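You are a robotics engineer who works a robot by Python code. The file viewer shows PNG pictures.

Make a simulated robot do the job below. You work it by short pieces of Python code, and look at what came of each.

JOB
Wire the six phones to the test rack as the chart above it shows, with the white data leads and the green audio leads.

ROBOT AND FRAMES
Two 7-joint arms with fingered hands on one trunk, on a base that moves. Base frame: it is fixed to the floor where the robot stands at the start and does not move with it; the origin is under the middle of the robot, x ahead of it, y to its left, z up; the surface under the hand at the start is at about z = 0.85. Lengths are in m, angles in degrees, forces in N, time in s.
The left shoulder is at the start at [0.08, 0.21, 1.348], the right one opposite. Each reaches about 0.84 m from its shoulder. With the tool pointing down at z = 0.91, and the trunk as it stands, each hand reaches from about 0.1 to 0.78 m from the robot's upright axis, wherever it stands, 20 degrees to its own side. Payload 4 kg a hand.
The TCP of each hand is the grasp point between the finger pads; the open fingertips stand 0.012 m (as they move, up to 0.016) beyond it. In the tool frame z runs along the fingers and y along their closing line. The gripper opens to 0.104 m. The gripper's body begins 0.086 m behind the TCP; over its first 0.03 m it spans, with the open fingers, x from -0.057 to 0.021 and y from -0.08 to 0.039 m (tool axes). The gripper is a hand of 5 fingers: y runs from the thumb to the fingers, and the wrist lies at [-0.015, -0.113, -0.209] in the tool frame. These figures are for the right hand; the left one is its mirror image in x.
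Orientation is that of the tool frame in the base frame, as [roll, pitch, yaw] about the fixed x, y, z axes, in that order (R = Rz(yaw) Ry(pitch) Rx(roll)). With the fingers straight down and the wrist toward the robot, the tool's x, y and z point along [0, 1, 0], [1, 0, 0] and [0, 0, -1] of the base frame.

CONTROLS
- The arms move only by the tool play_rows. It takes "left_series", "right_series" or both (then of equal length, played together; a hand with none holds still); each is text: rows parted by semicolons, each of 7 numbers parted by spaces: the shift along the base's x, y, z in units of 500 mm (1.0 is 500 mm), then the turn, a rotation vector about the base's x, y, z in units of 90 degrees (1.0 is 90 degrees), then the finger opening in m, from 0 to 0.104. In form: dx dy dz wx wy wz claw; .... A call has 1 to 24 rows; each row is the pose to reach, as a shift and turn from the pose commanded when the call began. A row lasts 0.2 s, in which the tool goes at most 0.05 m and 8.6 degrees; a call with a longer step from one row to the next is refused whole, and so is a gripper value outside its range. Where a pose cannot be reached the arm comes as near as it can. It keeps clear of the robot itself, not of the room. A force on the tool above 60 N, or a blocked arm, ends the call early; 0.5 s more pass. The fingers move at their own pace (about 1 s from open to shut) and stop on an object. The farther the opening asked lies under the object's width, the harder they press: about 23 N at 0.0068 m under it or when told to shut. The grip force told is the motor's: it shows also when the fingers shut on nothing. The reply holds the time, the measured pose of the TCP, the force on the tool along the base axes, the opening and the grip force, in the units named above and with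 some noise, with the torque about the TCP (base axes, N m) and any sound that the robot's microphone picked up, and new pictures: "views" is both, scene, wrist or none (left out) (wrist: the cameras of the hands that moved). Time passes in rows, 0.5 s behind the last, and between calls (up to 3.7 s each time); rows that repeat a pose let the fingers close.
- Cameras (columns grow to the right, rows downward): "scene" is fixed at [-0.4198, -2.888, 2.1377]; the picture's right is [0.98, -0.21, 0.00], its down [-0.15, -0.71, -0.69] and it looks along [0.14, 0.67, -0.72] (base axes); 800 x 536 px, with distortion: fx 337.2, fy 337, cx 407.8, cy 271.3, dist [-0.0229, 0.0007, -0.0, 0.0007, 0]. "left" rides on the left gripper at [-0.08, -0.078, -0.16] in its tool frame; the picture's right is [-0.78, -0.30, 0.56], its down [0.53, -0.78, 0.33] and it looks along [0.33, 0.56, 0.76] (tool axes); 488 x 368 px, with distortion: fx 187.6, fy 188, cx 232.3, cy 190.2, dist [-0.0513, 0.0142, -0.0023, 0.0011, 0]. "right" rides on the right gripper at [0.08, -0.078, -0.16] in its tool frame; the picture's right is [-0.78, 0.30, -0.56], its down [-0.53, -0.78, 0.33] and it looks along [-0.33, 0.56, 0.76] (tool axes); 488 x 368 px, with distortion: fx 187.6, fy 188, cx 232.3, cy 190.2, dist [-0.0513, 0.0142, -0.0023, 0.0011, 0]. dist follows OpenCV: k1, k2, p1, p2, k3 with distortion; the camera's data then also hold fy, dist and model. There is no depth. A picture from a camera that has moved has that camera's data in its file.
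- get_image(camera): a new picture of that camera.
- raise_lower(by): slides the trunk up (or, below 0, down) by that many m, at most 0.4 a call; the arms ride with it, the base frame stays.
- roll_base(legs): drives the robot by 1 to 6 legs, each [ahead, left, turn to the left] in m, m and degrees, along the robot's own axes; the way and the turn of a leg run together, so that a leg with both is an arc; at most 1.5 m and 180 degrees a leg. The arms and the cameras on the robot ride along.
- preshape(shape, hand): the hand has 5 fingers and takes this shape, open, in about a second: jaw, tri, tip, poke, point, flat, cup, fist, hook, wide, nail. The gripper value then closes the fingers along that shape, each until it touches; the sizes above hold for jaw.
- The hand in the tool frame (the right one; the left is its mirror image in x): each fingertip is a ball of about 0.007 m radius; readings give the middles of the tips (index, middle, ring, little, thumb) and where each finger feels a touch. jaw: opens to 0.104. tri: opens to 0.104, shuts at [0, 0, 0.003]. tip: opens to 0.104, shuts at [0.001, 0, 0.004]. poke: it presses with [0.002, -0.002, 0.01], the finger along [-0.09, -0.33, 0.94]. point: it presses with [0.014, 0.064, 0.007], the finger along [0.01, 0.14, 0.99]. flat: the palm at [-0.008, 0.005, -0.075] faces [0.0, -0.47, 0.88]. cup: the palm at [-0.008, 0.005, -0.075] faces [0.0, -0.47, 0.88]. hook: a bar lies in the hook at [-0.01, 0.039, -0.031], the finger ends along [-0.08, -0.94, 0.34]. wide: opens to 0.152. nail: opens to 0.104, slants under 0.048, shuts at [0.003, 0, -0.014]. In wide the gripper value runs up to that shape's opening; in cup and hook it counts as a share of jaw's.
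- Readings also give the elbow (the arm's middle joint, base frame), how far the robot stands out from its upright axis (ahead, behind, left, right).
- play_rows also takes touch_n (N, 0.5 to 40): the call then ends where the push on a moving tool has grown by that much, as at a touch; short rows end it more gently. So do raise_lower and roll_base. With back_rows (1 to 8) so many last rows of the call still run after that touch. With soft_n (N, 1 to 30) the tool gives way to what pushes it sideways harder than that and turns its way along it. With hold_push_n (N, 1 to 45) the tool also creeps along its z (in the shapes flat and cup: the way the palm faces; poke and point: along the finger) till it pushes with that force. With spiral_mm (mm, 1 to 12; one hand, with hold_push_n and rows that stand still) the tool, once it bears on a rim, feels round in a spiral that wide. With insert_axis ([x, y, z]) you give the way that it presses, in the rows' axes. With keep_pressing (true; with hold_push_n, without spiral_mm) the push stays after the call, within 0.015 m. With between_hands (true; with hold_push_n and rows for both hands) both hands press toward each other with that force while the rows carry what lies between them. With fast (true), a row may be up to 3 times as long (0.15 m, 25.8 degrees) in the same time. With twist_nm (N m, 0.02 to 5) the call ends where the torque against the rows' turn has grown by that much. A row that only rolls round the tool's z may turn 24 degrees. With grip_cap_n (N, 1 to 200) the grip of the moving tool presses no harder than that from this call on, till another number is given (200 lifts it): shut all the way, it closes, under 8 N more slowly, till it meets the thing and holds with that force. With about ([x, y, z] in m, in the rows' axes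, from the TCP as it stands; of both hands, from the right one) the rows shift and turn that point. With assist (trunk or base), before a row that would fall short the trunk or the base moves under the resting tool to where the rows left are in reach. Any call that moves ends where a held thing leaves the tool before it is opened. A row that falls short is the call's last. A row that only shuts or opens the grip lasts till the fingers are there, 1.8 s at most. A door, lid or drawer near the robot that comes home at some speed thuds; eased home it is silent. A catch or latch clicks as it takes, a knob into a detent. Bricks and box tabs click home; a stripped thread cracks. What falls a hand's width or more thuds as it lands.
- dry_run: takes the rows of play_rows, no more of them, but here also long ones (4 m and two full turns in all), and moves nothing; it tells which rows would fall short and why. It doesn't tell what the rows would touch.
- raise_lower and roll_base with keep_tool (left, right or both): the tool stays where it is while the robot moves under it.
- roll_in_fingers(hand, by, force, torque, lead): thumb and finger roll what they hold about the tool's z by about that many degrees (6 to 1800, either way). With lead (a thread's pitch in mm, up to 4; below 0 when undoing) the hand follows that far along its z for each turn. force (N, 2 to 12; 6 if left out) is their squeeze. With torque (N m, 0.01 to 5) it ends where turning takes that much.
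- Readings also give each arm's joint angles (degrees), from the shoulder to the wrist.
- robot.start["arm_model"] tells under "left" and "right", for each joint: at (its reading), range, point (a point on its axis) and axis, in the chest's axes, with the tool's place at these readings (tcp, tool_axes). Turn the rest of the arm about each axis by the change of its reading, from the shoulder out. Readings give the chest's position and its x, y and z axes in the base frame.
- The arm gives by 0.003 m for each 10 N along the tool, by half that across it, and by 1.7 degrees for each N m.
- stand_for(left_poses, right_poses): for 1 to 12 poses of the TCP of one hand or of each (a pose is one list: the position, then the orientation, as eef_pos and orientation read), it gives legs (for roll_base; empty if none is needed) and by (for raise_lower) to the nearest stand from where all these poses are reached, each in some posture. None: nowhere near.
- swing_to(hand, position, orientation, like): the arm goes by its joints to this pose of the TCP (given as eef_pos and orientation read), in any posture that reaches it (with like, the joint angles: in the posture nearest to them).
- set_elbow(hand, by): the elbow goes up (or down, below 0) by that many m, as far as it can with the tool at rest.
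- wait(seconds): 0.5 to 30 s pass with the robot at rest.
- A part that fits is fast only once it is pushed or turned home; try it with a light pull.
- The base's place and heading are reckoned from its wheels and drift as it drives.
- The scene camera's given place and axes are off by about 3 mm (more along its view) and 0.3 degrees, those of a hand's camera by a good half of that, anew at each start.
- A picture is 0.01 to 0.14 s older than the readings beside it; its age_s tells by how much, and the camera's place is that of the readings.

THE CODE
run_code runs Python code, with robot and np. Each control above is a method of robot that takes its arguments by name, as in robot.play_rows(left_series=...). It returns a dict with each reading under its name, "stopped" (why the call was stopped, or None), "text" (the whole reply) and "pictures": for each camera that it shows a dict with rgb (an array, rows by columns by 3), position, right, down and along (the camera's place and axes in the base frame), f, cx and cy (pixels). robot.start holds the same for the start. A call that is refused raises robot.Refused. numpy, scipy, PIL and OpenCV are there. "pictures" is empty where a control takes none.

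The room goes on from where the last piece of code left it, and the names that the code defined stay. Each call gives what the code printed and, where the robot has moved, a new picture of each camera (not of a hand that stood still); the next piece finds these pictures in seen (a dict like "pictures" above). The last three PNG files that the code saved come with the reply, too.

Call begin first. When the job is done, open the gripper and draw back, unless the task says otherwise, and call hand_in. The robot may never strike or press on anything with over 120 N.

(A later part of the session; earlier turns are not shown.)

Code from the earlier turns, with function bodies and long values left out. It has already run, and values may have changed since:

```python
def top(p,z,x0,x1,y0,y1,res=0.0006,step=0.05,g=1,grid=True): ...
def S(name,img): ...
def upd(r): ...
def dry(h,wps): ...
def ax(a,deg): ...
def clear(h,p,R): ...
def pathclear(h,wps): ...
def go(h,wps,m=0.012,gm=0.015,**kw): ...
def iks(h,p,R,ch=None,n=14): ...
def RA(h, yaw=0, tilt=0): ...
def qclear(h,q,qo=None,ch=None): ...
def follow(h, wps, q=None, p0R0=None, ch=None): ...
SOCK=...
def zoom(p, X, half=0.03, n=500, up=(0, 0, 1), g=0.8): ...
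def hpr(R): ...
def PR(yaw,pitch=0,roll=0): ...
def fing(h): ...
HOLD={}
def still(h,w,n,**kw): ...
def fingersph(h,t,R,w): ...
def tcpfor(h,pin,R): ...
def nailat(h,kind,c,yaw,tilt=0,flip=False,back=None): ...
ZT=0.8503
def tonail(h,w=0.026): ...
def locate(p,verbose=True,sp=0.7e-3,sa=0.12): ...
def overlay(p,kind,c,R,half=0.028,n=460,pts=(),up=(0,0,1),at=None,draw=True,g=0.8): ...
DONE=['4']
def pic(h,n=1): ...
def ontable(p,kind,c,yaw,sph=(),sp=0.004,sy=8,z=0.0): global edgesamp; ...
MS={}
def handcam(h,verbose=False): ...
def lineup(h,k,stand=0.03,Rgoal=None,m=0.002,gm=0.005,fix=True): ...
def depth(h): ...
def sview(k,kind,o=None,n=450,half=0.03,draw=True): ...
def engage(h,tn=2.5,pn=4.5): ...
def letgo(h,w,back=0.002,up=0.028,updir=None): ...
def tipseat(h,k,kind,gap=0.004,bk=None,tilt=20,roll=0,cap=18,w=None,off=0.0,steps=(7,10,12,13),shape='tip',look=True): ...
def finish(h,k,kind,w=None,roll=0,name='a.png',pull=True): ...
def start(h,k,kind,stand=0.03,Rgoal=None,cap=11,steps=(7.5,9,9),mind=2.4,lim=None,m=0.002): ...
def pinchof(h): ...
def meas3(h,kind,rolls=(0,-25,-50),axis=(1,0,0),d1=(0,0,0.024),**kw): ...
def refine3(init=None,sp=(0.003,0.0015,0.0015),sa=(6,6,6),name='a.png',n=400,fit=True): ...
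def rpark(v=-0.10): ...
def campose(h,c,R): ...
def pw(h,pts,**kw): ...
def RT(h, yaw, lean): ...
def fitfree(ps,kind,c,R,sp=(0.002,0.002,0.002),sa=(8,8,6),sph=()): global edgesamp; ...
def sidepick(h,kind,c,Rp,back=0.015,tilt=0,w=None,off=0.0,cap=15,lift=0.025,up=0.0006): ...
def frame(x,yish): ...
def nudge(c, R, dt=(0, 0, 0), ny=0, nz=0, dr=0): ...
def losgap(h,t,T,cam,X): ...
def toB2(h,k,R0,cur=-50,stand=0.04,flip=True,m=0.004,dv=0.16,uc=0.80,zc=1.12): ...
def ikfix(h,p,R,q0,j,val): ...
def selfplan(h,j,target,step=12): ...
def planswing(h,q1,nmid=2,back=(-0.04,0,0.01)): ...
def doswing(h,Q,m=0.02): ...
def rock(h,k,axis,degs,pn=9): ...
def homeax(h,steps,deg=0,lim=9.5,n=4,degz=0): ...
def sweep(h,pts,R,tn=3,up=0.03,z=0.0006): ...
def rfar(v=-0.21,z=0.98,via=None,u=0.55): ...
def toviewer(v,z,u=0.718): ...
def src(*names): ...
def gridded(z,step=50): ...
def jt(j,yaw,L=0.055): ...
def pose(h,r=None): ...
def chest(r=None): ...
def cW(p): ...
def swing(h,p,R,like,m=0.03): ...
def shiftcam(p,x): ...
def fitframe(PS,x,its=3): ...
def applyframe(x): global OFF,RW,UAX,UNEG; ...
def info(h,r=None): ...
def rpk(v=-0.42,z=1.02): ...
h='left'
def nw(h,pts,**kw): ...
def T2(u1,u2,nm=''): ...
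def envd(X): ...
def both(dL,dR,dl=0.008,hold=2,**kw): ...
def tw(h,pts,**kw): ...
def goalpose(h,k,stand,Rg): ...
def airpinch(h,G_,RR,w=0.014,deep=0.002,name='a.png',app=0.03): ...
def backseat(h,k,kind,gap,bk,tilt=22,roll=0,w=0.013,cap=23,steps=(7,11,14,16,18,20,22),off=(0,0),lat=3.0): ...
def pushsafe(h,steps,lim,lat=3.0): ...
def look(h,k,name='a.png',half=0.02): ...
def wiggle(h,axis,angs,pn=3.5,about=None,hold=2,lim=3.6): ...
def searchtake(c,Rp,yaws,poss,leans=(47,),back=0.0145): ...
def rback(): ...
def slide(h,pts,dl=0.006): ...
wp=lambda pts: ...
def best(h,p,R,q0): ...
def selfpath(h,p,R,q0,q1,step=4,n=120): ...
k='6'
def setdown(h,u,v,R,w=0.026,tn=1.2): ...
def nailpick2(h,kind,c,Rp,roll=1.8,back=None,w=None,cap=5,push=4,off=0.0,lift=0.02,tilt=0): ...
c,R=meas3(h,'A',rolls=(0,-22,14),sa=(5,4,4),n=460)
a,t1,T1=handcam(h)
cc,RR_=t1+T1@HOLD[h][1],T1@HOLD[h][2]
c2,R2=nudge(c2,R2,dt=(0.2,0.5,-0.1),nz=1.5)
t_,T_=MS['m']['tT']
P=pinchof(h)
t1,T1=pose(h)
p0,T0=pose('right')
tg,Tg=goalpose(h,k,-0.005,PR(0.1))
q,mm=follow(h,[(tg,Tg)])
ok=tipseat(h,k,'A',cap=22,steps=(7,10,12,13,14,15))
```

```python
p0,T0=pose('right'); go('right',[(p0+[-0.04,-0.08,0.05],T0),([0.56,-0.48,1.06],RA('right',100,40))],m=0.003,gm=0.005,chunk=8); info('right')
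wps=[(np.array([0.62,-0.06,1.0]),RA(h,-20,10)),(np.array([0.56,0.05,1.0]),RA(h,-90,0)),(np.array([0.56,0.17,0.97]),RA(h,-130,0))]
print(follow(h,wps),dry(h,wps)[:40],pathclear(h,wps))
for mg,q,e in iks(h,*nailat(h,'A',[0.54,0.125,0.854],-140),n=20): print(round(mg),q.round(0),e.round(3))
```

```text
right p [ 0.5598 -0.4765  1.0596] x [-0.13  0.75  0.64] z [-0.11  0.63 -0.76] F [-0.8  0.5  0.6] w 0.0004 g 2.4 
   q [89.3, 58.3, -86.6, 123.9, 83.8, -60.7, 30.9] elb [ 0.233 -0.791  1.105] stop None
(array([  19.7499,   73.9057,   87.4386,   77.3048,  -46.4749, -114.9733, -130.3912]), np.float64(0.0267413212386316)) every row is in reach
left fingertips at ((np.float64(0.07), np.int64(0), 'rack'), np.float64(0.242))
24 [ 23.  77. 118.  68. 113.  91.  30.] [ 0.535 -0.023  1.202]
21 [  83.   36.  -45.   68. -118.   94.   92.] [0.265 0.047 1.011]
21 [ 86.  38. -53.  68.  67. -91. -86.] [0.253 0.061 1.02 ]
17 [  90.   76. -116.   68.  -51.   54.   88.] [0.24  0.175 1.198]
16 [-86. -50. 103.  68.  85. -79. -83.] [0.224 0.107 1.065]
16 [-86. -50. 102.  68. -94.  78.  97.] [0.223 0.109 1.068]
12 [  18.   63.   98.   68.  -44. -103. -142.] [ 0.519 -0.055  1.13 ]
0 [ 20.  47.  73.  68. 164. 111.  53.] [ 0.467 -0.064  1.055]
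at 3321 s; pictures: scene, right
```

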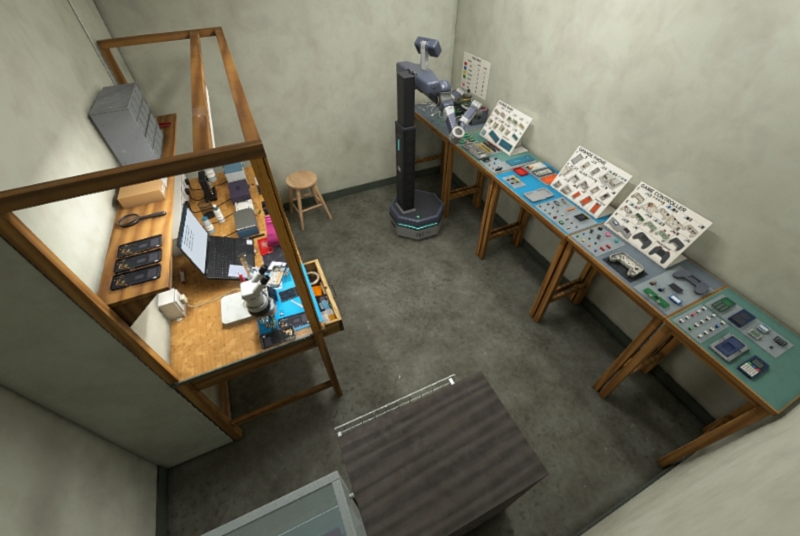

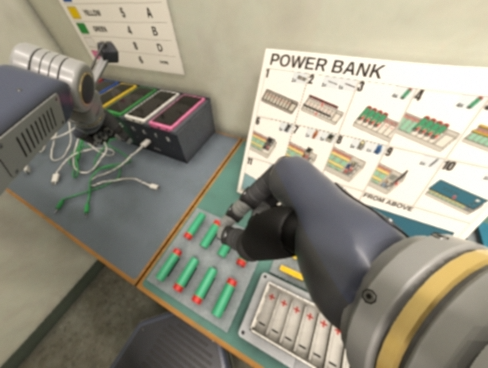

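```python
go(h,[(np.array([0.62,-0.06,1.0]),RA(h,-20,10)),(np.array([0.53,0.10,0.98]),RA(h,-75,0))],chunk=8,hold=2); info(h); a1=pic(h,2)
go(h,[(np.array([0.55,0.20,0.95]),RA(h,-110,0))],chunk=8,hold=2); info(h); a2=pic(h,2)
X=np.array([0.55,0.135,0.86]); z1,z2=zoom(a1,X,0.11,700),zoom(a2,X,0.11,700)
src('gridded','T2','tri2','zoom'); S('a.png',np.hstack([gridded(z1),gridded(z2)]))
```

```text
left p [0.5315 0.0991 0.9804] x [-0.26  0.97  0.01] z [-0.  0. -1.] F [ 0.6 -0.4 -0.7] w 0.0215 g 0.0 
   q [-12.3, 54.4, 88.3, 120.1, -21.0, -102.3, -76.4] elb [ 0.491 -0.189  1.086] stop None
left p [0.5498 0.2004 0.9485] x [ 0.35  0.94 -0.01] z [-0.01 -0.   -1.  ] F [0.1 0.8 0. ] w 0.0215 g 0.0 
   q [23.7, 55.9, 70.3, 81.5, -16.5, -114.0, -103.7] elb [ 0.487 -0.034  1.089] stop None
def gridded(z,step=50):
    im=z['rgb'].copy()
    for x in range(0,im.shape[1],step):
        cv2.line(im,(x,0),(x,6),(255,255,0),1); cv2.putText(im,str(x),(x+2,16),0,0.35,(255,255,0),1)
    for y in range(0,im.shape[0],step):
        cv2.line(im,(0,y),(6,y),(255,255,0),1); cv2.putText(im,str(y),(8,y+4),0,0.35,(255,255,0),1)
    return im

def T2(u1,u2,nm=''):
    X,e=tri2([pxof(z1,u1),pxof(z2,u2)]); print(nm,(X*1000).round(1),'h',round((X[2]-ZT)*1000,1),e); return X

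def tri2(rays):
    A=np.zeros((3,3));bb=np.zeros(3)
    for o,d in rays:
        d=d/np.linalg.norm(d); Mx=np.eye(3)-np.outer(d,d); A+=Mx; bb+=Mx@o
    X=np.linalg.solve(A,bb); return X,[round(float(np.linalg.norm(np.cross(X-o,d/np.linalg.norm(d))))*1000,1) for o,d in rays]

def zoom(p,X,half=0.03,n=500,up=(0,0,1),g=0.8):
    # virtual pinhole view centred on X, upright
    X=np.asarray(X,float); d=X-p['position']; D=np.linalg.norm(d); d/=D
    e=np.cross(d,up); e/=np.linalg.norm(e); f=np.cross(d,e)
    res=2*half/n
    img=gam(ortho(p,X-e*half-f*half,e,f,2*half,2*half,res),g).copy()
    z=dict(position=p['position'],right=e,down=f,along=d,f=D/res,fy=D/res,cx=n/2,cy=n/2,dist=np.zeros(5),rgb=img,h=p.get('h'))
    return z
at 3327 s; pictures: scene, left, a.png
```

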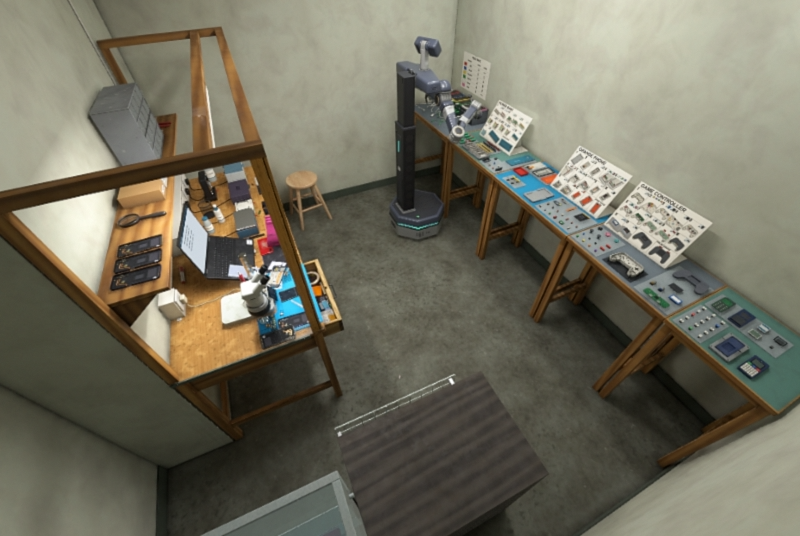

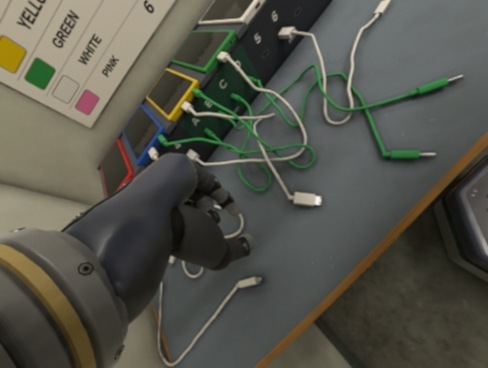

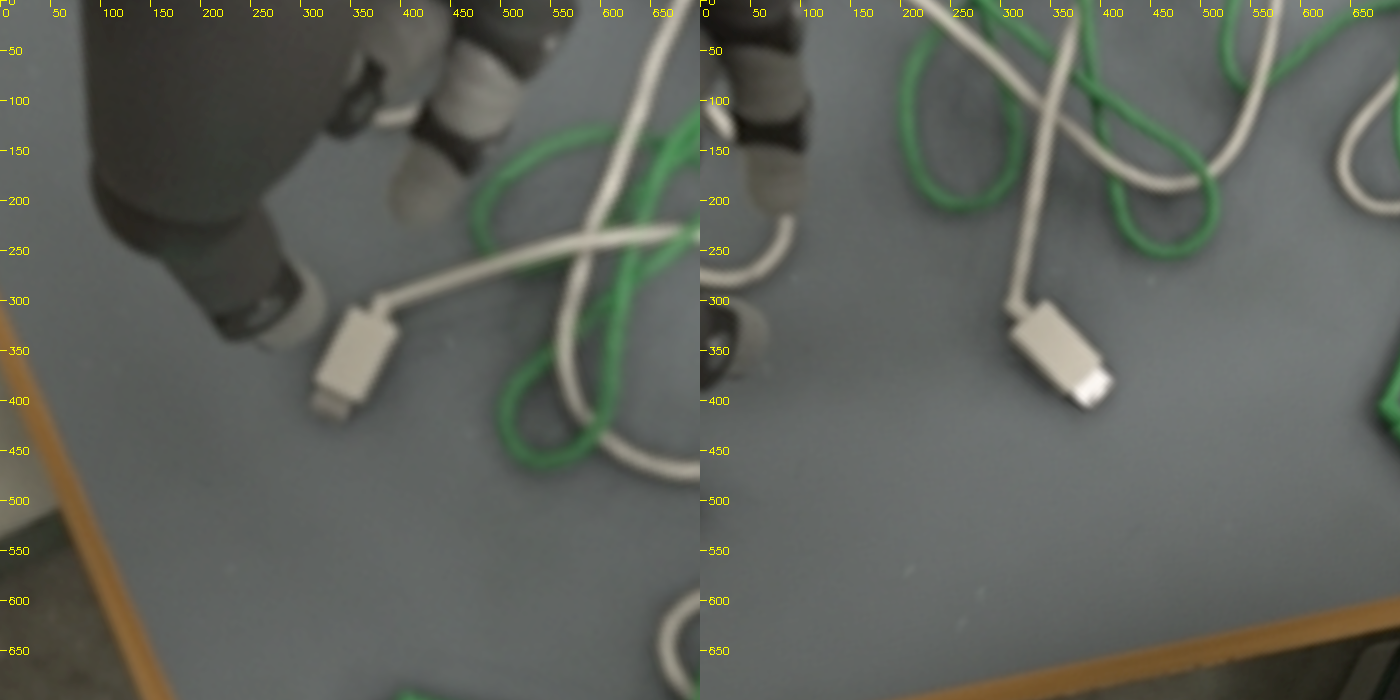

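```python
T2((328,415),(401,396),'tip'); T2((338,396),(386,375),'front'); T2((381,300),(315,302),'joint'); T2((357,307),(312,328),'rear l'); T2((398,328),(345,302),'rear r'); T2((590,238),(348,115),'cross'); T2((540,462),(462,252),'G1 loop')
sph=fingersph(h,*pose(h),0); c,Rp=ontable([a1,a2],'A',[0.54,0.127],-140,sp=0.004,sy=8)
S('a.png',np.hstack([overlay(x,'A',c,Rp,0.03,500) for x in (a1,a2)])); S('b.png',top(a2,ZT+0.005,0.44,0.78,-0.25,0.30,0.0005,0.02,g=0.8,grid=False))
```

```text
tip [534.7 121.6 852.3] h 2.0 [0.2, 0.2]
front [540.8 125.  855.1] h 4.8 [0.6, 0.6]
joint [565.5 143.1 866.3] h 16.0 [0.0, 0.0]
rear l [558.1 145.6 864. ] h 13.7 [0.2, 0.2]
rear r [566.2 133.6 861.9] h 11.6 [0.4, 0.4]
cross [624.4 122.1 882.6] h 32.3 [2.8, 2.8]
G1 loop [594.   83.7 826.3] h -24.0 [0.1, 0.1]
A front [540.7 126.1 856.7] ypr [-146.6  -12.8   10.6] n [36, 52] rms [0.12, 0.12] sd [0.4 0.2 0.7 4.8 3.  0.9]
at 3327 s; pictures: a.png, b.png
```

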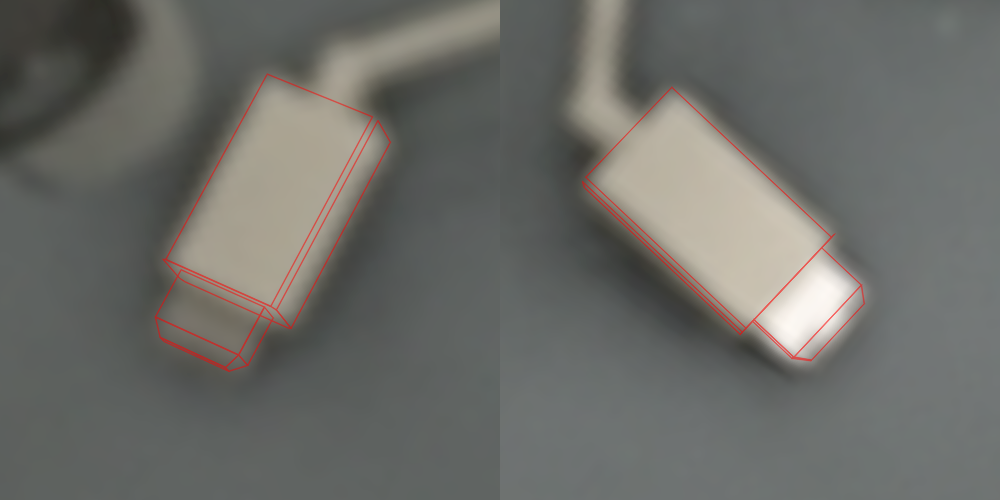

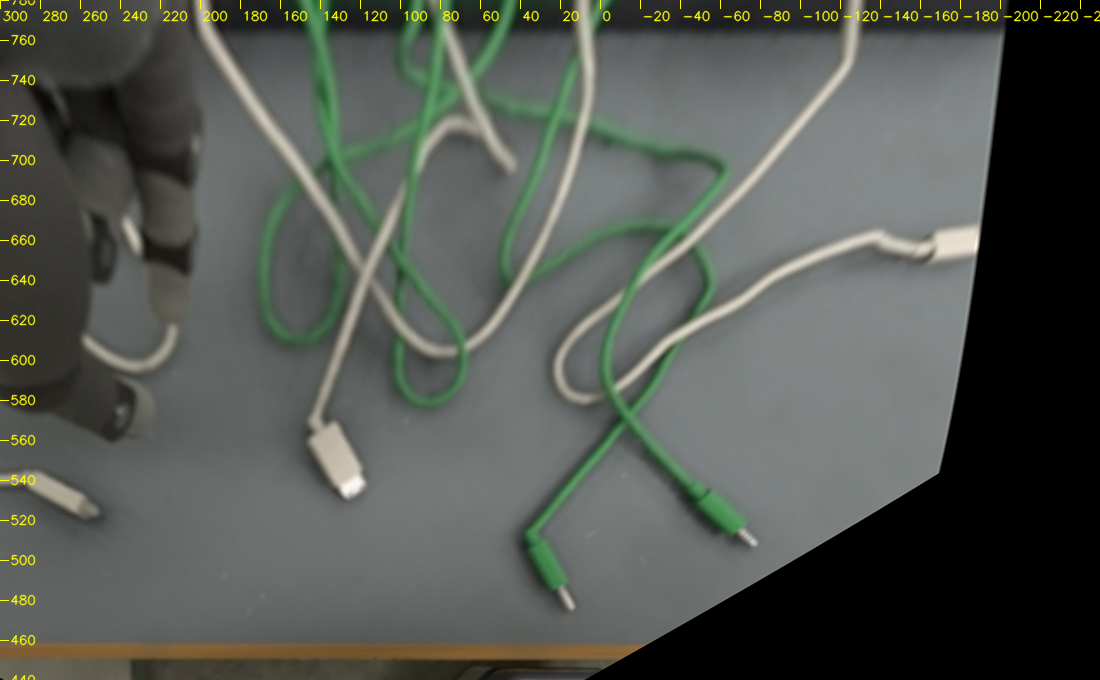

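```python
k='5'; tonail(h,0.027)
c3,R3=c.copy(),Rp.copy(); yaw=hpr(R3)[0]
t,R=nailat(h,'A',c3,yaw,0,False,0.017); R=ax(PR(yaw)[:,0],4)@R; pin=c3-R3[:,0]*0.017; t=tcpfor(h,pin,R); print((pin[2]-ZT)*1000,follow(h,[(t+[0,0,0.04],R),(t,R)]))
go(h,[(t+[0.012,0.008,0.04],R)],chunk=8,hold=2,dl=0.02); info(h); a3=pic(h,2)
c3,R3=ontable([a1,a2,a3],'A',c3,yaw,sp=0.002,sy=4,z=0.002)
S('a.png',np.hstack([overlay(x,'A',c3,R3,0.03,450) for x in (a1,a2,a3)]))
```

```text
10.191293277162172 (array([  21.3266,   59.0415,   90.4612,   63.077 ,  -37.8754, -109.6567, -142.7578]), np.float64(0.0))
left p [0.5704 0.1438 0.8857] x [0.83 0.55 0.01] z [ 0.04 -0.06 -1.  ] F [0.4 0.2 1. ] w 0.0272 g 0.1 
   q [21.2, 60.6, 83.8, 65.7, -34.2, -115.5, -138.4] elb [ 0.506 -0.044  1.109] stop None
A front [540.5 125.9 857.4] ypr [-146.6   -7.8    0.8] n [37, 48, 61] rms [0.32, 0.16, 0.41] sd [0.3 0.2 0.6 1.8 2.4 0.9]
at 3334 s; pictures: scene, left, a.png
```

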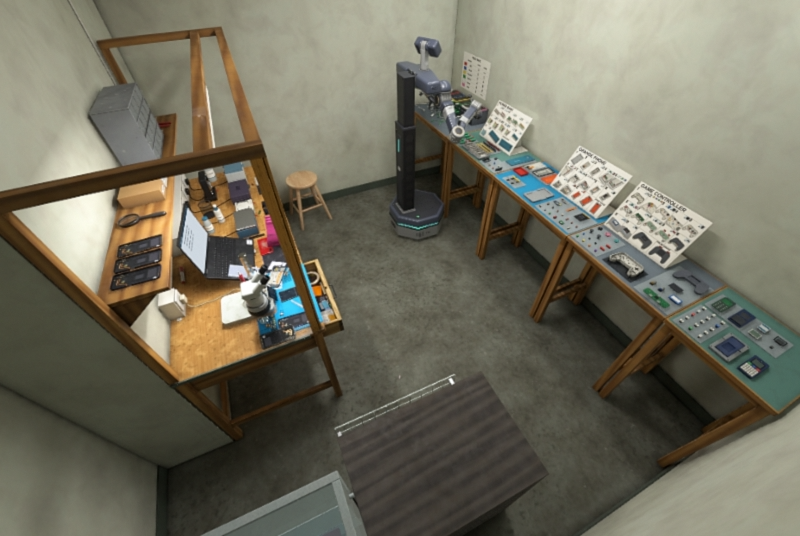

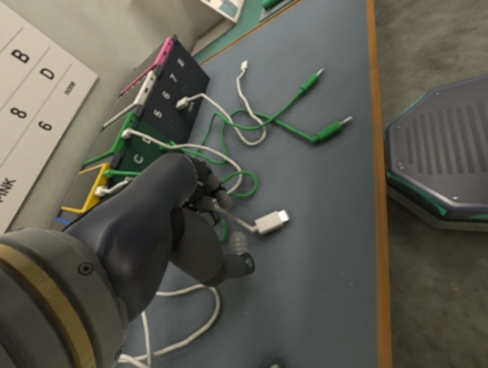

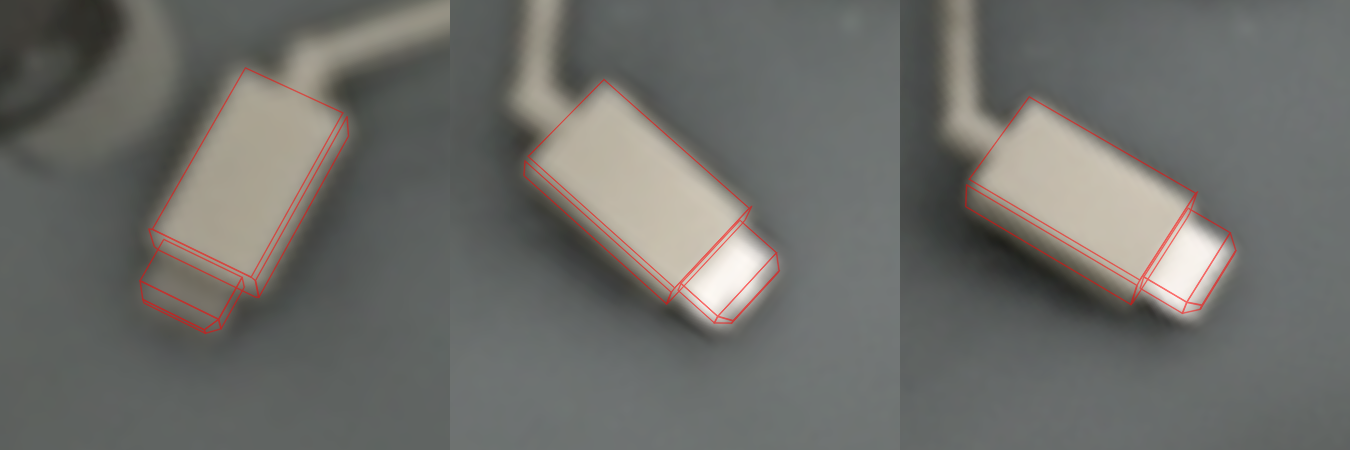

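```python
upd(robot.set_elbow(hand=h,by=0.06)); info(h)
nailpick2(h,'A',c3+[-0.0005,0.0005,-0.002],R3,back=0.017,roll=3,push=3,lift=0.025)
a=pic(h,2); t1,T1=pose(h); S('a.png',overlay(a,'A',t1+T1@HOLD[h][1],T1@HOLD[h][2],0.03,600)); info(h)
```

```text
left p [0.5702 0.1441 0.8856] x [0.83 0.56 0.  ] z [ 0.04 -0.06 -1.  ] F [ 0.1 -0.4  0.4] w 0.0272 g 0.0 
   q [21.7, 71.0, 100.3, 65.4, -53.7, -108.0, -146.6] elb [ 0.53  -0.031  1.166] stop None
STOPPED stopped in row 10 (left hand): the force on the tool changed by as much as was asked; the commanded pose now lies on the row's line, as far along as the tool got
touch at [-1.4  0.4  0.4]
None [-0.5  1.8 -0.8] [-0.54, -0.2, 2.5]
  w 0.0268 g 0.1 idx [ -1.5  19.8 -13.6] th [ -1.8 -20.9 -14.7] touch [None, None, None, None, [0.0006, -0.0215, -0.0074]]
None [-0.6  1.7 -1.1] [-0.53, 0.37, 3.34]
  w 0.0106 g 4.9 idx [ -3.3  11.6 -13. ] th [ -2.9 -14.6 -15.4] touch [[-0.0031, 0.0067, -0.012], None, None, None, [-0.0039, -0.0087, -0.014]]
  w 0.01 g 5.1 idx [ -3.3  11.6 -13. ] th [ -3.6 -13.8 -15.2] touch [[-0.0032, 0.0069, -0.0121], None, None, None, [-0.0033, -0.0091, -0.0123]]
left p [0.5569 0.1375 0.8672] x [0.84 0.55 0.  ] z [ 0.03 -0.04 -1.  ] F [-0.7 -0.4  0.1] w 0.01 g 5.1 
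   q [20.5, 68.3, 100.5, 67.1, -52.5, -107.0, -148.6] elb [ 0.528 -0.038  1.156] stop None
at 3344 s; pictures: scene, left, a.png
```

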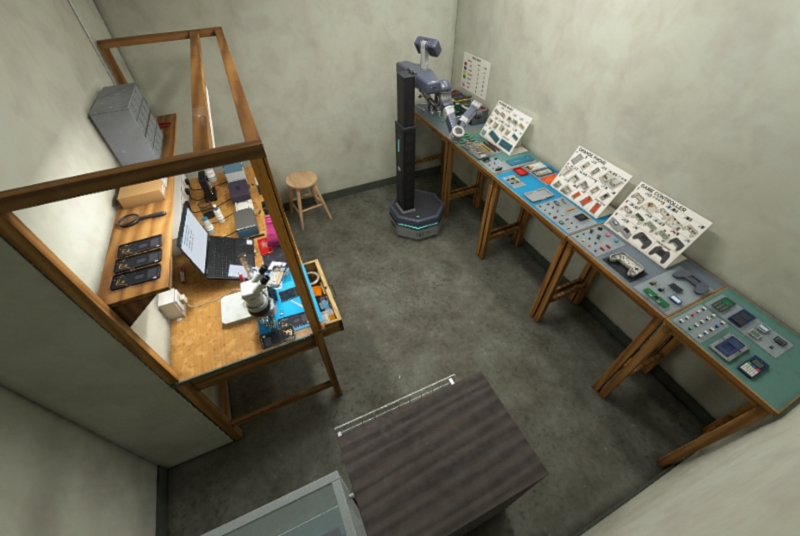

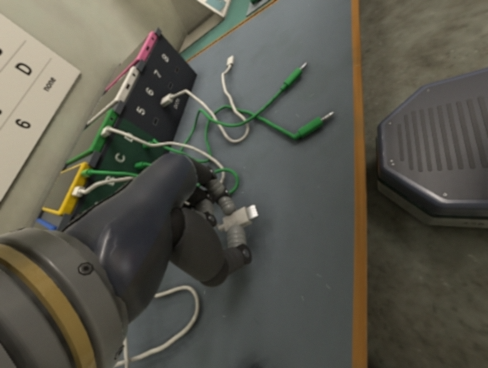

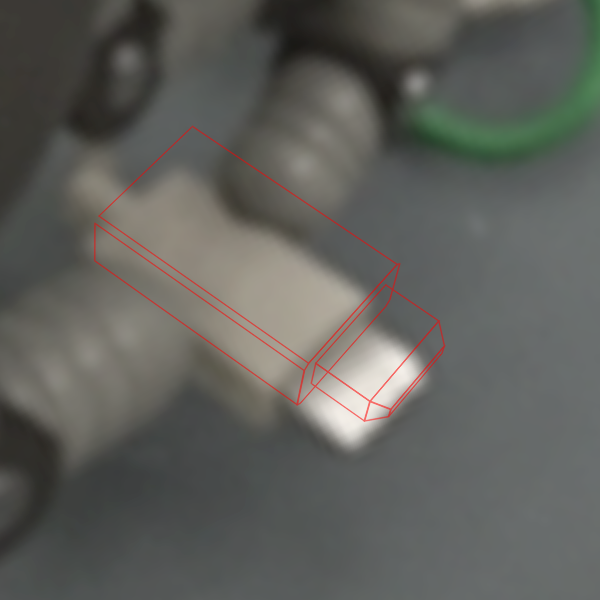

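```python
still(h,0.0,2,grip_cap_n=6.5); fing(h)
nw(h,[([0.545,0.12,0.905],RA(h,-125,0)),([0.54,0.06,0.92],RA(h,-90,0))],dl=0.012,da=5,chunk=8,hold=1); fing(h); info(h)
a=pic(h,2); b=pic('right',2); t1,T1=pose(h); S('a.png',np.hstack([overlay(a,'A',t1+T1@HOLD[h][1],T1@HOLD[h][2],0.03,600),zoom(b,[0.62,0.06,0.9],0.15,600)['rgb']]))
```

```text
w 0.0093 g 7.1 idx [ -3.5  12.5 -13.3] th [ -3.6 -13.8 -15.2] touch [[-0.0013, 0.0063, -0.0106], None, None, None, [-0.005, -0.0087, -0.0118]]
  w 0.0093 g 6.6 idx [ -3.5  12.5 -13.3] th [ -3.6 -13.8 -15.2] touch [[-0.0017, 0.0067, -0.0112], None, None, None, [-0.0042, -0.0083, -0.0126]]
left p [0.5404 0.063  0.9065] x [-0.  1. -0.] z [-0.01 -0.   -1.  ] F [-0.1  0.4  0.2] w 0.0093 g 6.6 
   q [-6.5, 82.2, 120.4, 113.4, -35.7, -83.6, -121.9] elb [ 0.555 -0.169  1.233] stop None
at 3349 s; pictures: scene, left, a.png
```

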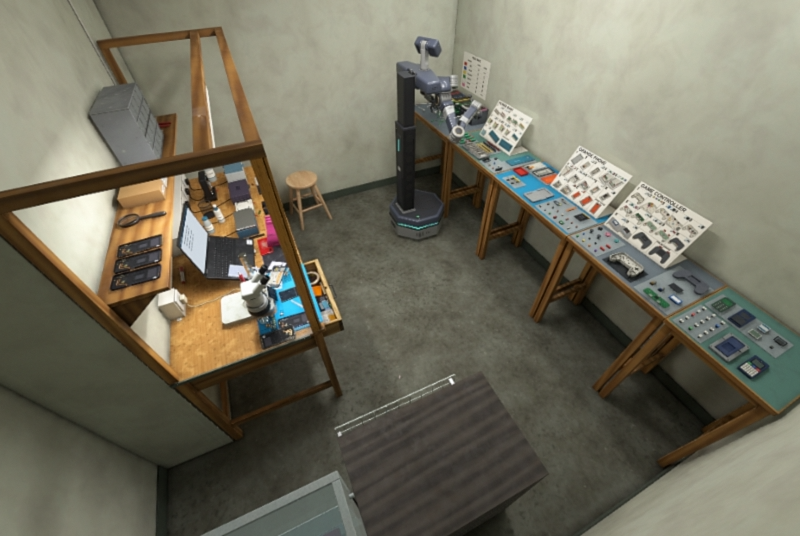

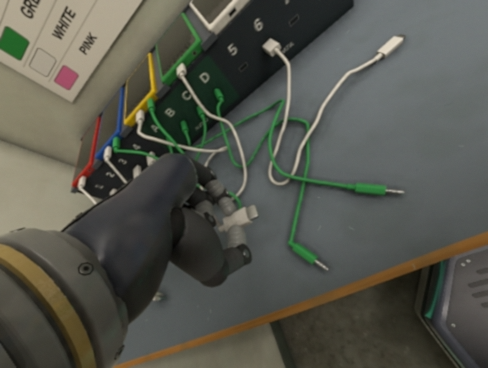

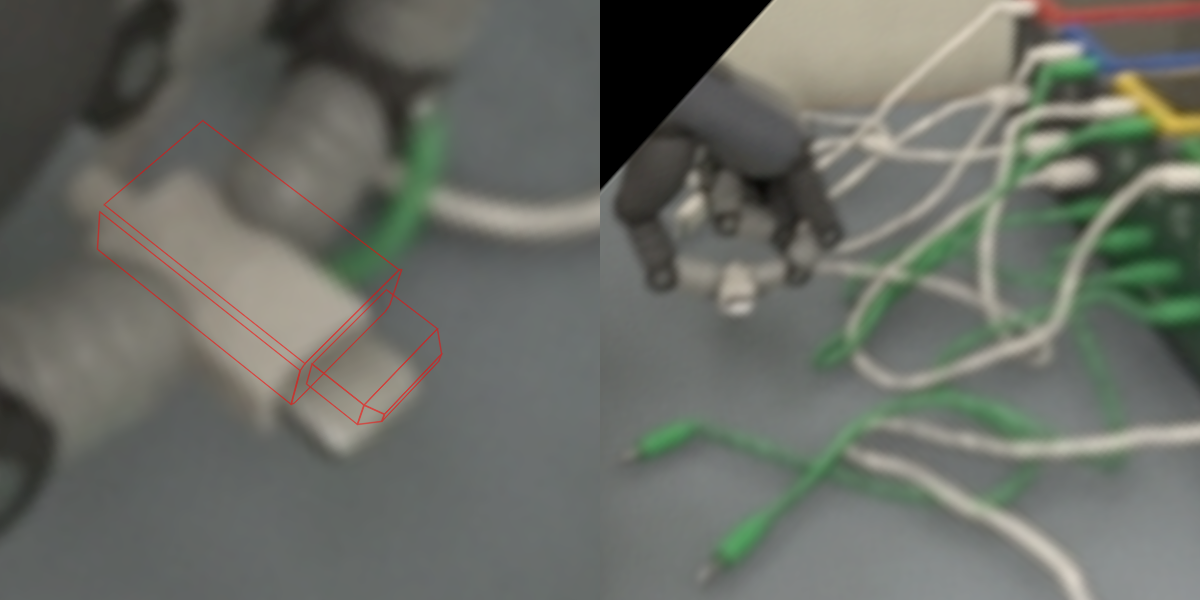

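```python
nw(h,[([0.53,-0.02,0.935],RA(h,-65,0)),([0.57,-0.06,0.95],RA(h,-35,2))],dl=0.012,da=5,chunk=8,hold=1); fing(h)
nw(h,[([0.64,-0.055,0.97],RA(h,-10,3)),([0.695,-0.045,0.984],RA(h,0,5))],dl=0.012,da=5,chunk=8,hold=1); fing(h); info(h)
toviewer(-0.045-0.185,0.965); kind='A'
t1,T1=pose(h); HOLD[h]=('A',HOLD[h][1]+[0,0,0.004],T1.T@PR(0,-5,3))
c,R=meas3(h,'A',rolls=(0,-22,14),sp=(0.003,0.002,0.003),sa=(6,6,4),n=460); M=MS['m']; print(hpr(R)); fing(h)
```

```text
w 0.0088 g 6.4 idx [ -3.    9.9 -12.8] th [ -3.6 -13.8 -15.2] touch [[-0.0024, 0.0058, -0.0099], None, None, None, [-0.0027, -0.0089, -0.0091]]
  w 0.0087 g 6.2 idx [ -3.    9.9 -12.8] th [ -3.6 -13.8 -15.2] touch [[-0.0009, 0.0064, -0.0094], None, None, None, [-0.004, -0.0083, -0.0091]]
left p [ 0.6923 -0.0445  0.9681] x [-1.    0.   -0.08] z [ 0.08 -0.   -1.  ] F [ 0.9 -0.1 -0.4] w 0.0087 g 6.2 
   q [-49.6, 76.7, 95.0, 85.8, -107.5, -60.2, 64.3] elb [ 0.429 -0.35   1.2  ] stop None
arms [0.024 0.035]
locate right 2 0 shift [-0.23  0.51  0.01] rot [0.07 0.02 0.04] med 0.44
A tip [719.3 -46.6 983. ] hpr [ 5.2 -1.  -4.9] sd [0.2  0.57 0.14 1.21 0.44 1.57] noise [6.1, 22.0, 5.8] {}
  rel. to pinch (mm) [16.5 -5.8 16.9]
[ 5.2 -1.  -4.9]
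  w 0.0084 g 6.7 idx [ -4.7  11.1 -13.3] th [ -3.6 -13.8 -15.2] touch [[-0.0029, 0.0058, -0.0109], None, None, None, [-0.0024, -0.0086, -0.0086]]
at 3371 s; pictures: scene, right, left, a.png
```

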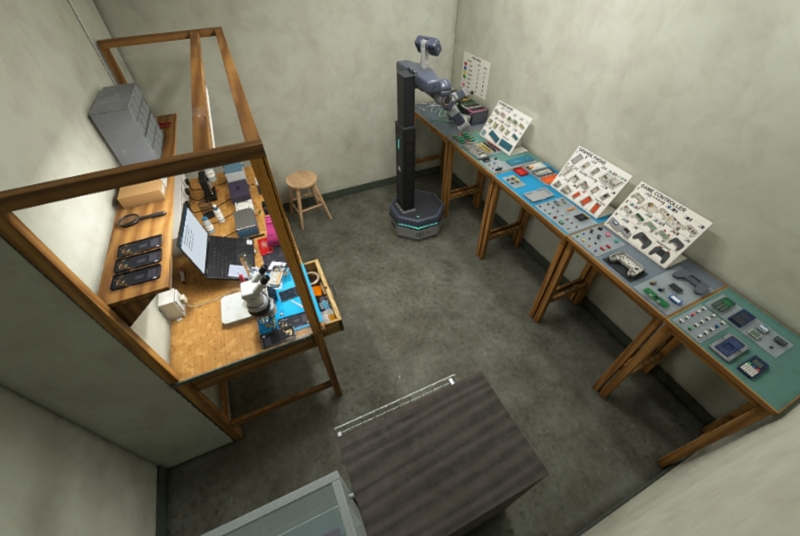

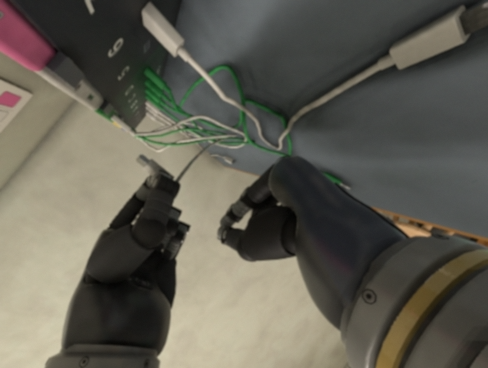

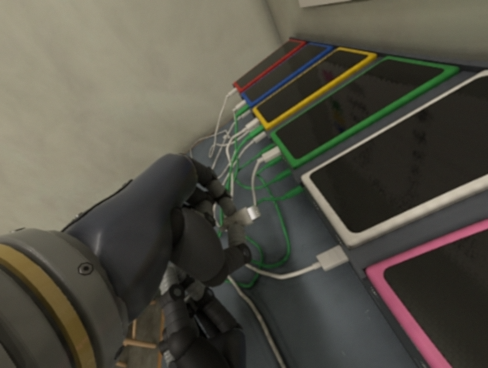

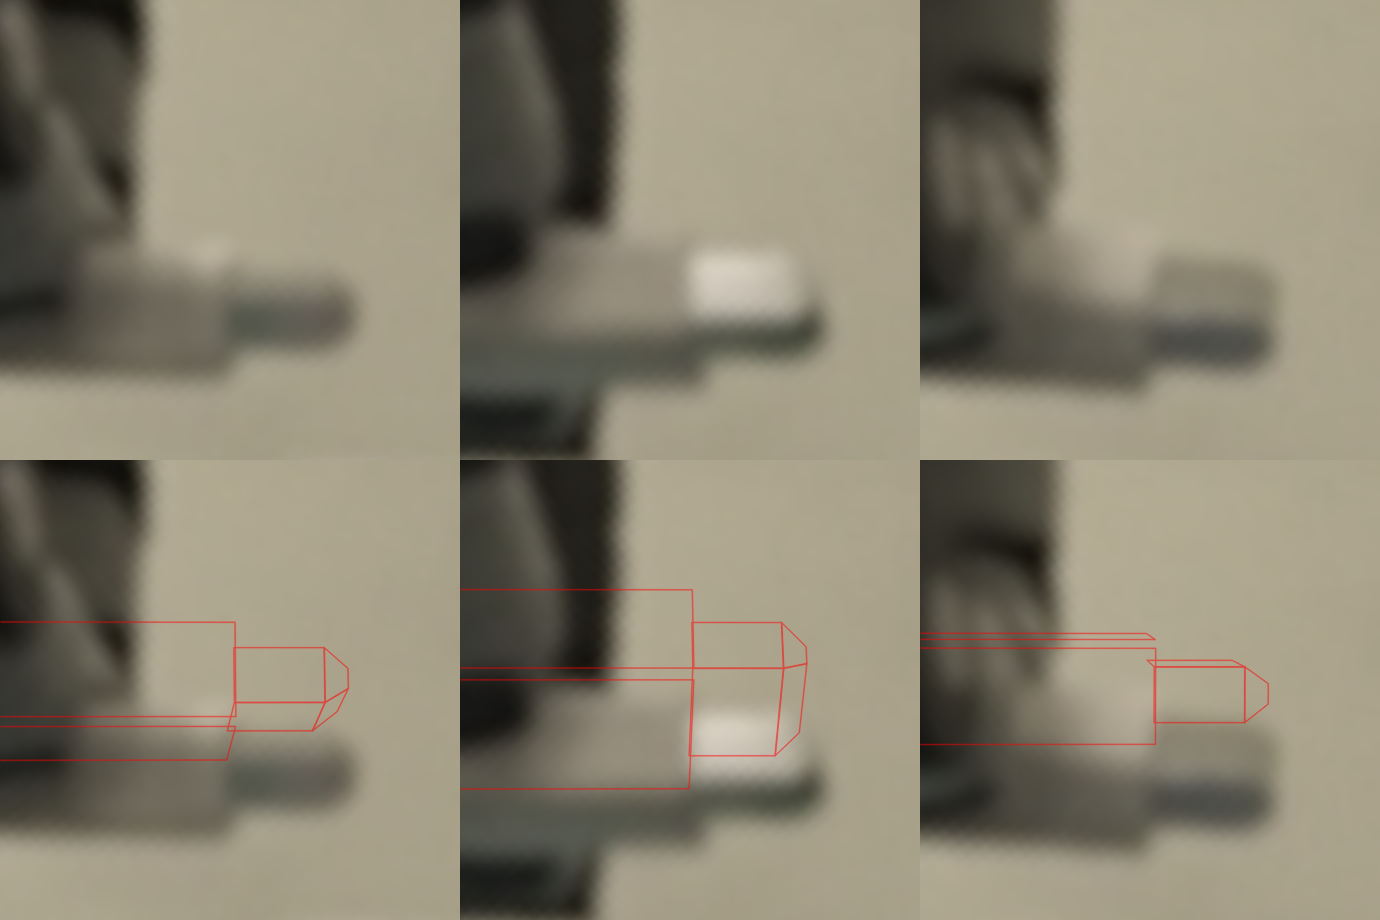

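```python
t_,T_=MS['m']['tT']; c0=c+[0.0003,0.002,-0.0066]; R0_=PR(0,-3,12)
c,R=refine3(init=(c0,R0_),sp=(0.001,0.0015,0.001),sa=(4,3,3),n=460); print(hpr(R))
a,t1,T1=handcam(h); cc,RR_=t1+T1@HOLD[h][1],T1@HOLD[h][2]
S('b.png',np.hstack([overlay(a,'A',cc,RR_,0.02,600,draw=d,up=RR_[:,0],g=0.65) for d in (False,True)]))
```

```text
A tip [719.6 -47.  976.4] hpr [-1.9 -2.7 10.7] sd [0.13 0.28 0.12 1.03 0.34 0.94] noise [6.6, 19.0, 9.0] {}
  rel. to pinch (mm) [16.9  0.6 11.5]
[-1.9 -2.7 10.7]
at 3371 s; pictures: a.png, b.png
```

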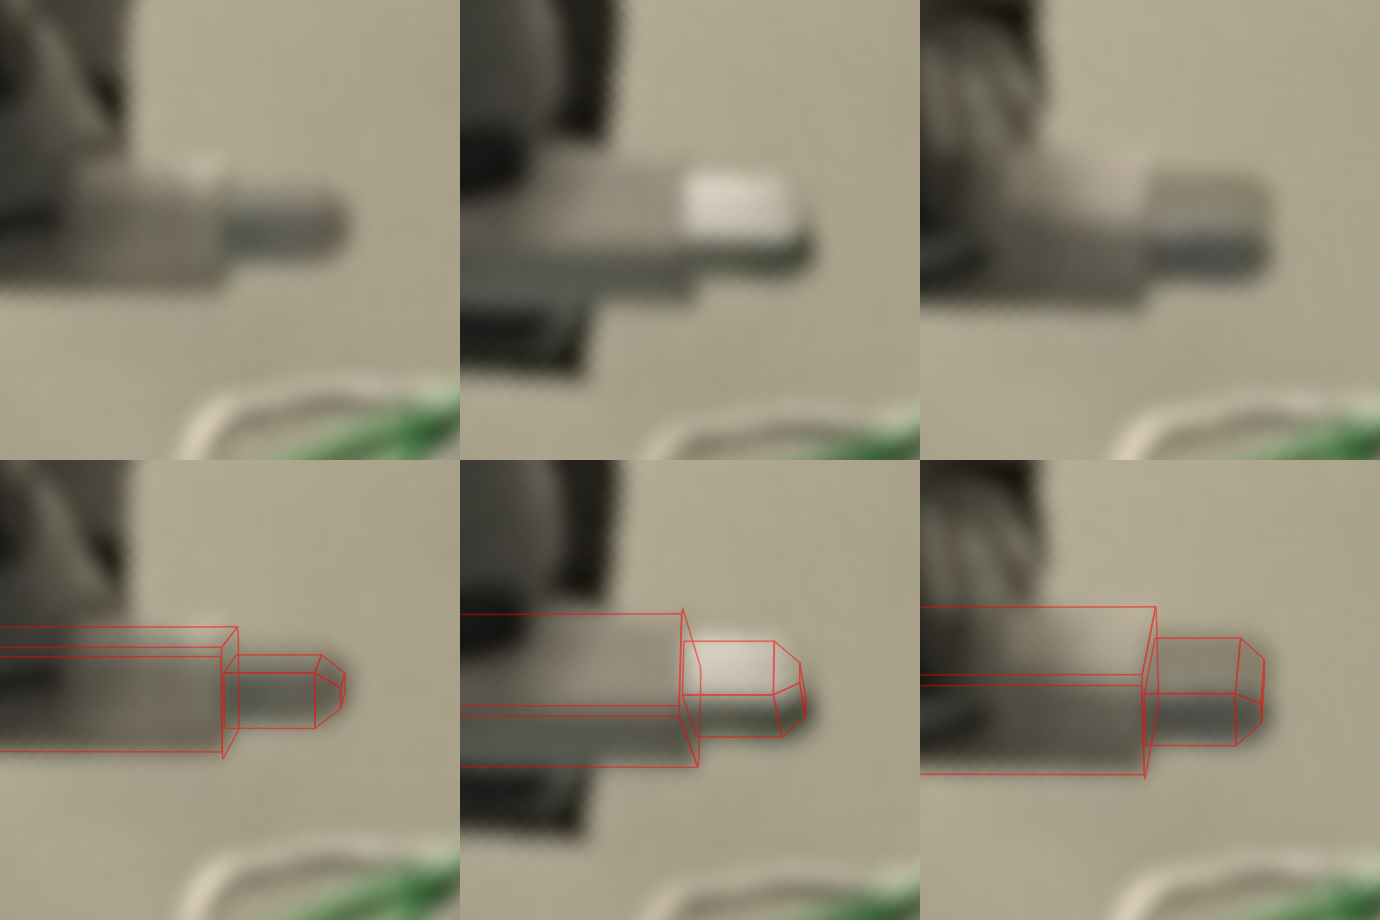

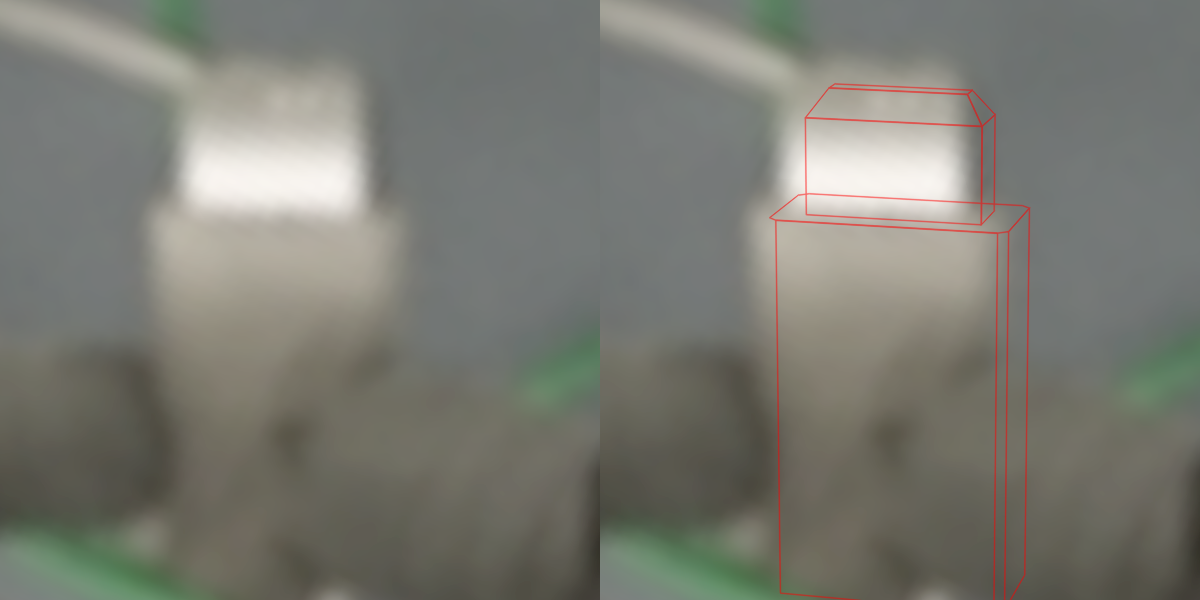

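```python
c2,R2=nudge(c,R,dt=(0.4,1.5,0),ny=2); HOLD[h]=('A',T_.T@(c2-t_),T_.T@R2)
P=pinchof(h); t1,T1=pose(h); go(h,[(P-ax([1,0,0],-20)@T1@(T1.T@(P-t1)),ax([1,0,0],-20)@T1)],m=0.003,gm=0.004,chunk=8)
p0,T0=pose('right'); go('right',[(p0+[-0.0,-0.09,0.0],T0)],m=0.003,gm=0.008,chunk=8,hold=1)
tg,Tg=goalpose(h,k,-0.005,PR(0.1)); q,mm=follow(h,[(tg,Tg)]); print(q.round(0),mm,qclear(h,q),clear(h,tg,Tg),hpr(Tg@RA(h,0,0).T))
a=lineup(h,k,0.02); b=locate(pic('right',3),False); a,t1,T1=handcam(h); cc,RR_=t1+T1@HOLD[h][1],T1@HOLD[h][2]
S('a.png',np.hstack([overlay(a,'A',cc,RR_,0.02,500,up=RR_[:,0],g=0.65),overlay(b,'A',cc,RR_,0.035,500,g=0.7,pts=[SOCK[k]]),overlay(b,'A',cc,RR_,0.035,500,g=0.7,draw=False)]))
```

```text
[ -34.   75.  102.   69. -100.  -54.   65.] 45.25326408729103 (np.float64(0.007543208794822908), np.float64(0.0727408073100684)) (np.float64(0.007), np.int64(8), 'rack') [  1.2   7.2 -10.9]
tip error [ 1.9 -1.1  1. ] hpr [-0.   0.2  0.1] hand [  1.1   7.4 -10.8] own shift [(np.float64(-0.4), np.float64(0.9), 0.95), (np.float64(0.1), np.float64(1.0), 0.94)]
tip error [1.7 0.9 0.1] hpr [-0.   0.2  0.2] hand [  1.2   7.4 -10.7] own shift [(np.float64(-0.3), np.float64(0.9), 0.95), (np.float64(0.1), np.float64(1.0), 0.93)]
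  w 0.0084 g 6.6 idx [ -4.7  11.1 -13.3] th [ -3.6 -13.8 -15.2] touch [[-0.0027, 0.0075, -0.0114], None, None, None, [-0.0012, -0.0091, -0.0076]]
at 3377 s; pictures: scene, right, left, a.png
```

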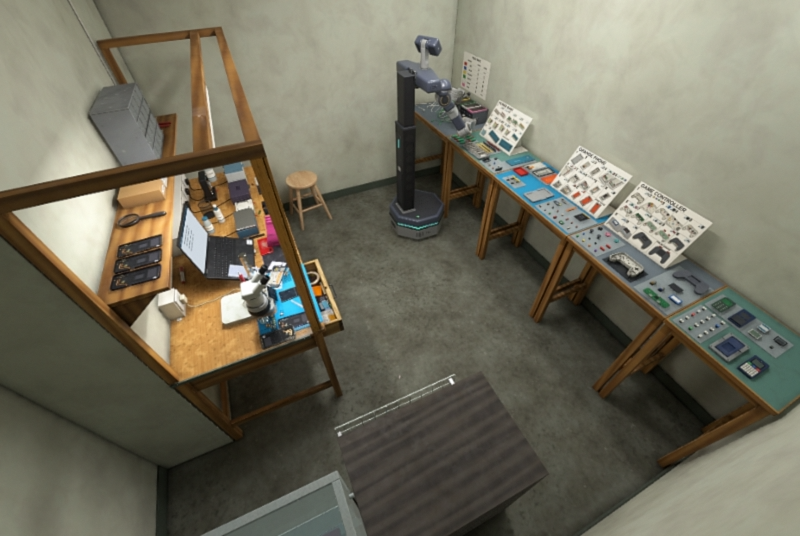

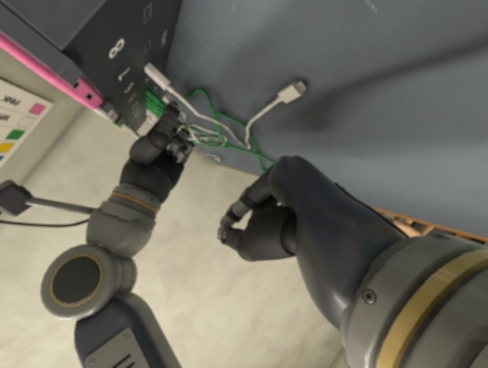

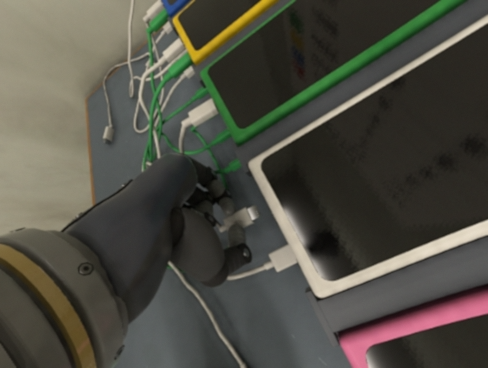

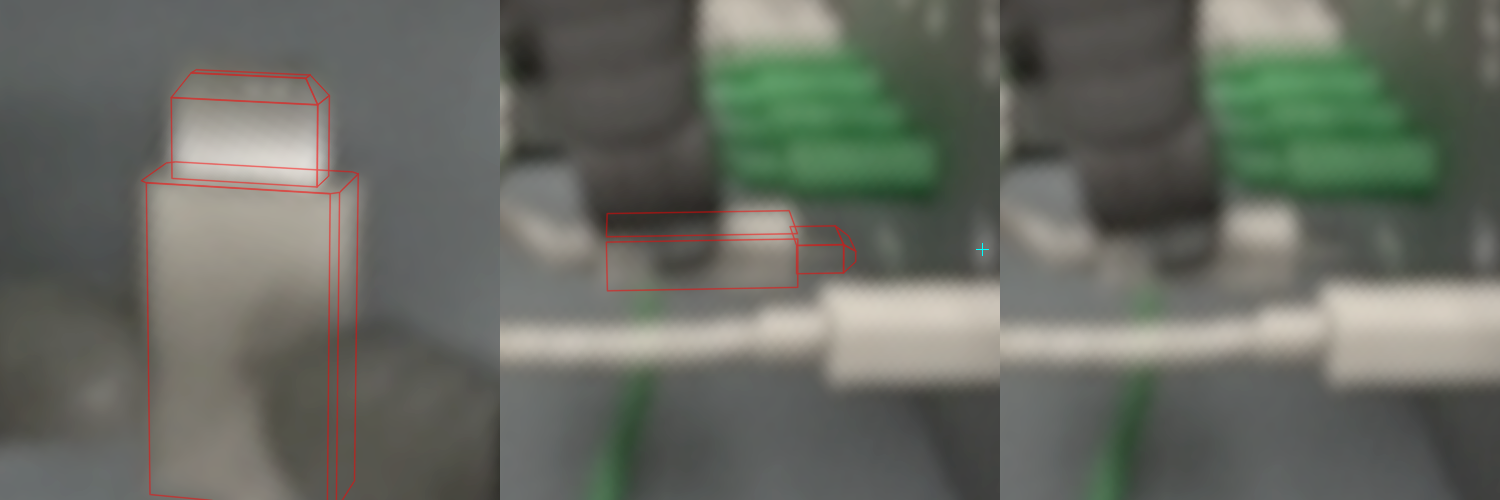

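```python
D=engage(h,tn=1.5,pn=3.0); S('a.png',np.hstack([sview(k,'A',n=500,draw=d) for d in (False,True)]))
```

```text
before [-3.8  0.4 -0.3]
STOPPED stopped in row 9 (left hand): the force on the tool changed by as much as was asked; the commanded pose now lies on the row's line, as far along as the tool got
touch [ 1.5  0.5 -0.1] {}
push [ 2.6  0.5 -0. ] [-2.  -0.2  0.1] {}
  w 0.0084 g 7.0 idx [ -4.7  11.1 -13.3] th [ -3.6 -13.8 -15.2] touch [[-0.0021, 0.0077, -0.0101], None, None, None, [-0.003, -0.0085, -0.0073]]
at 3382 s; pictures: scene, left, a.png
```

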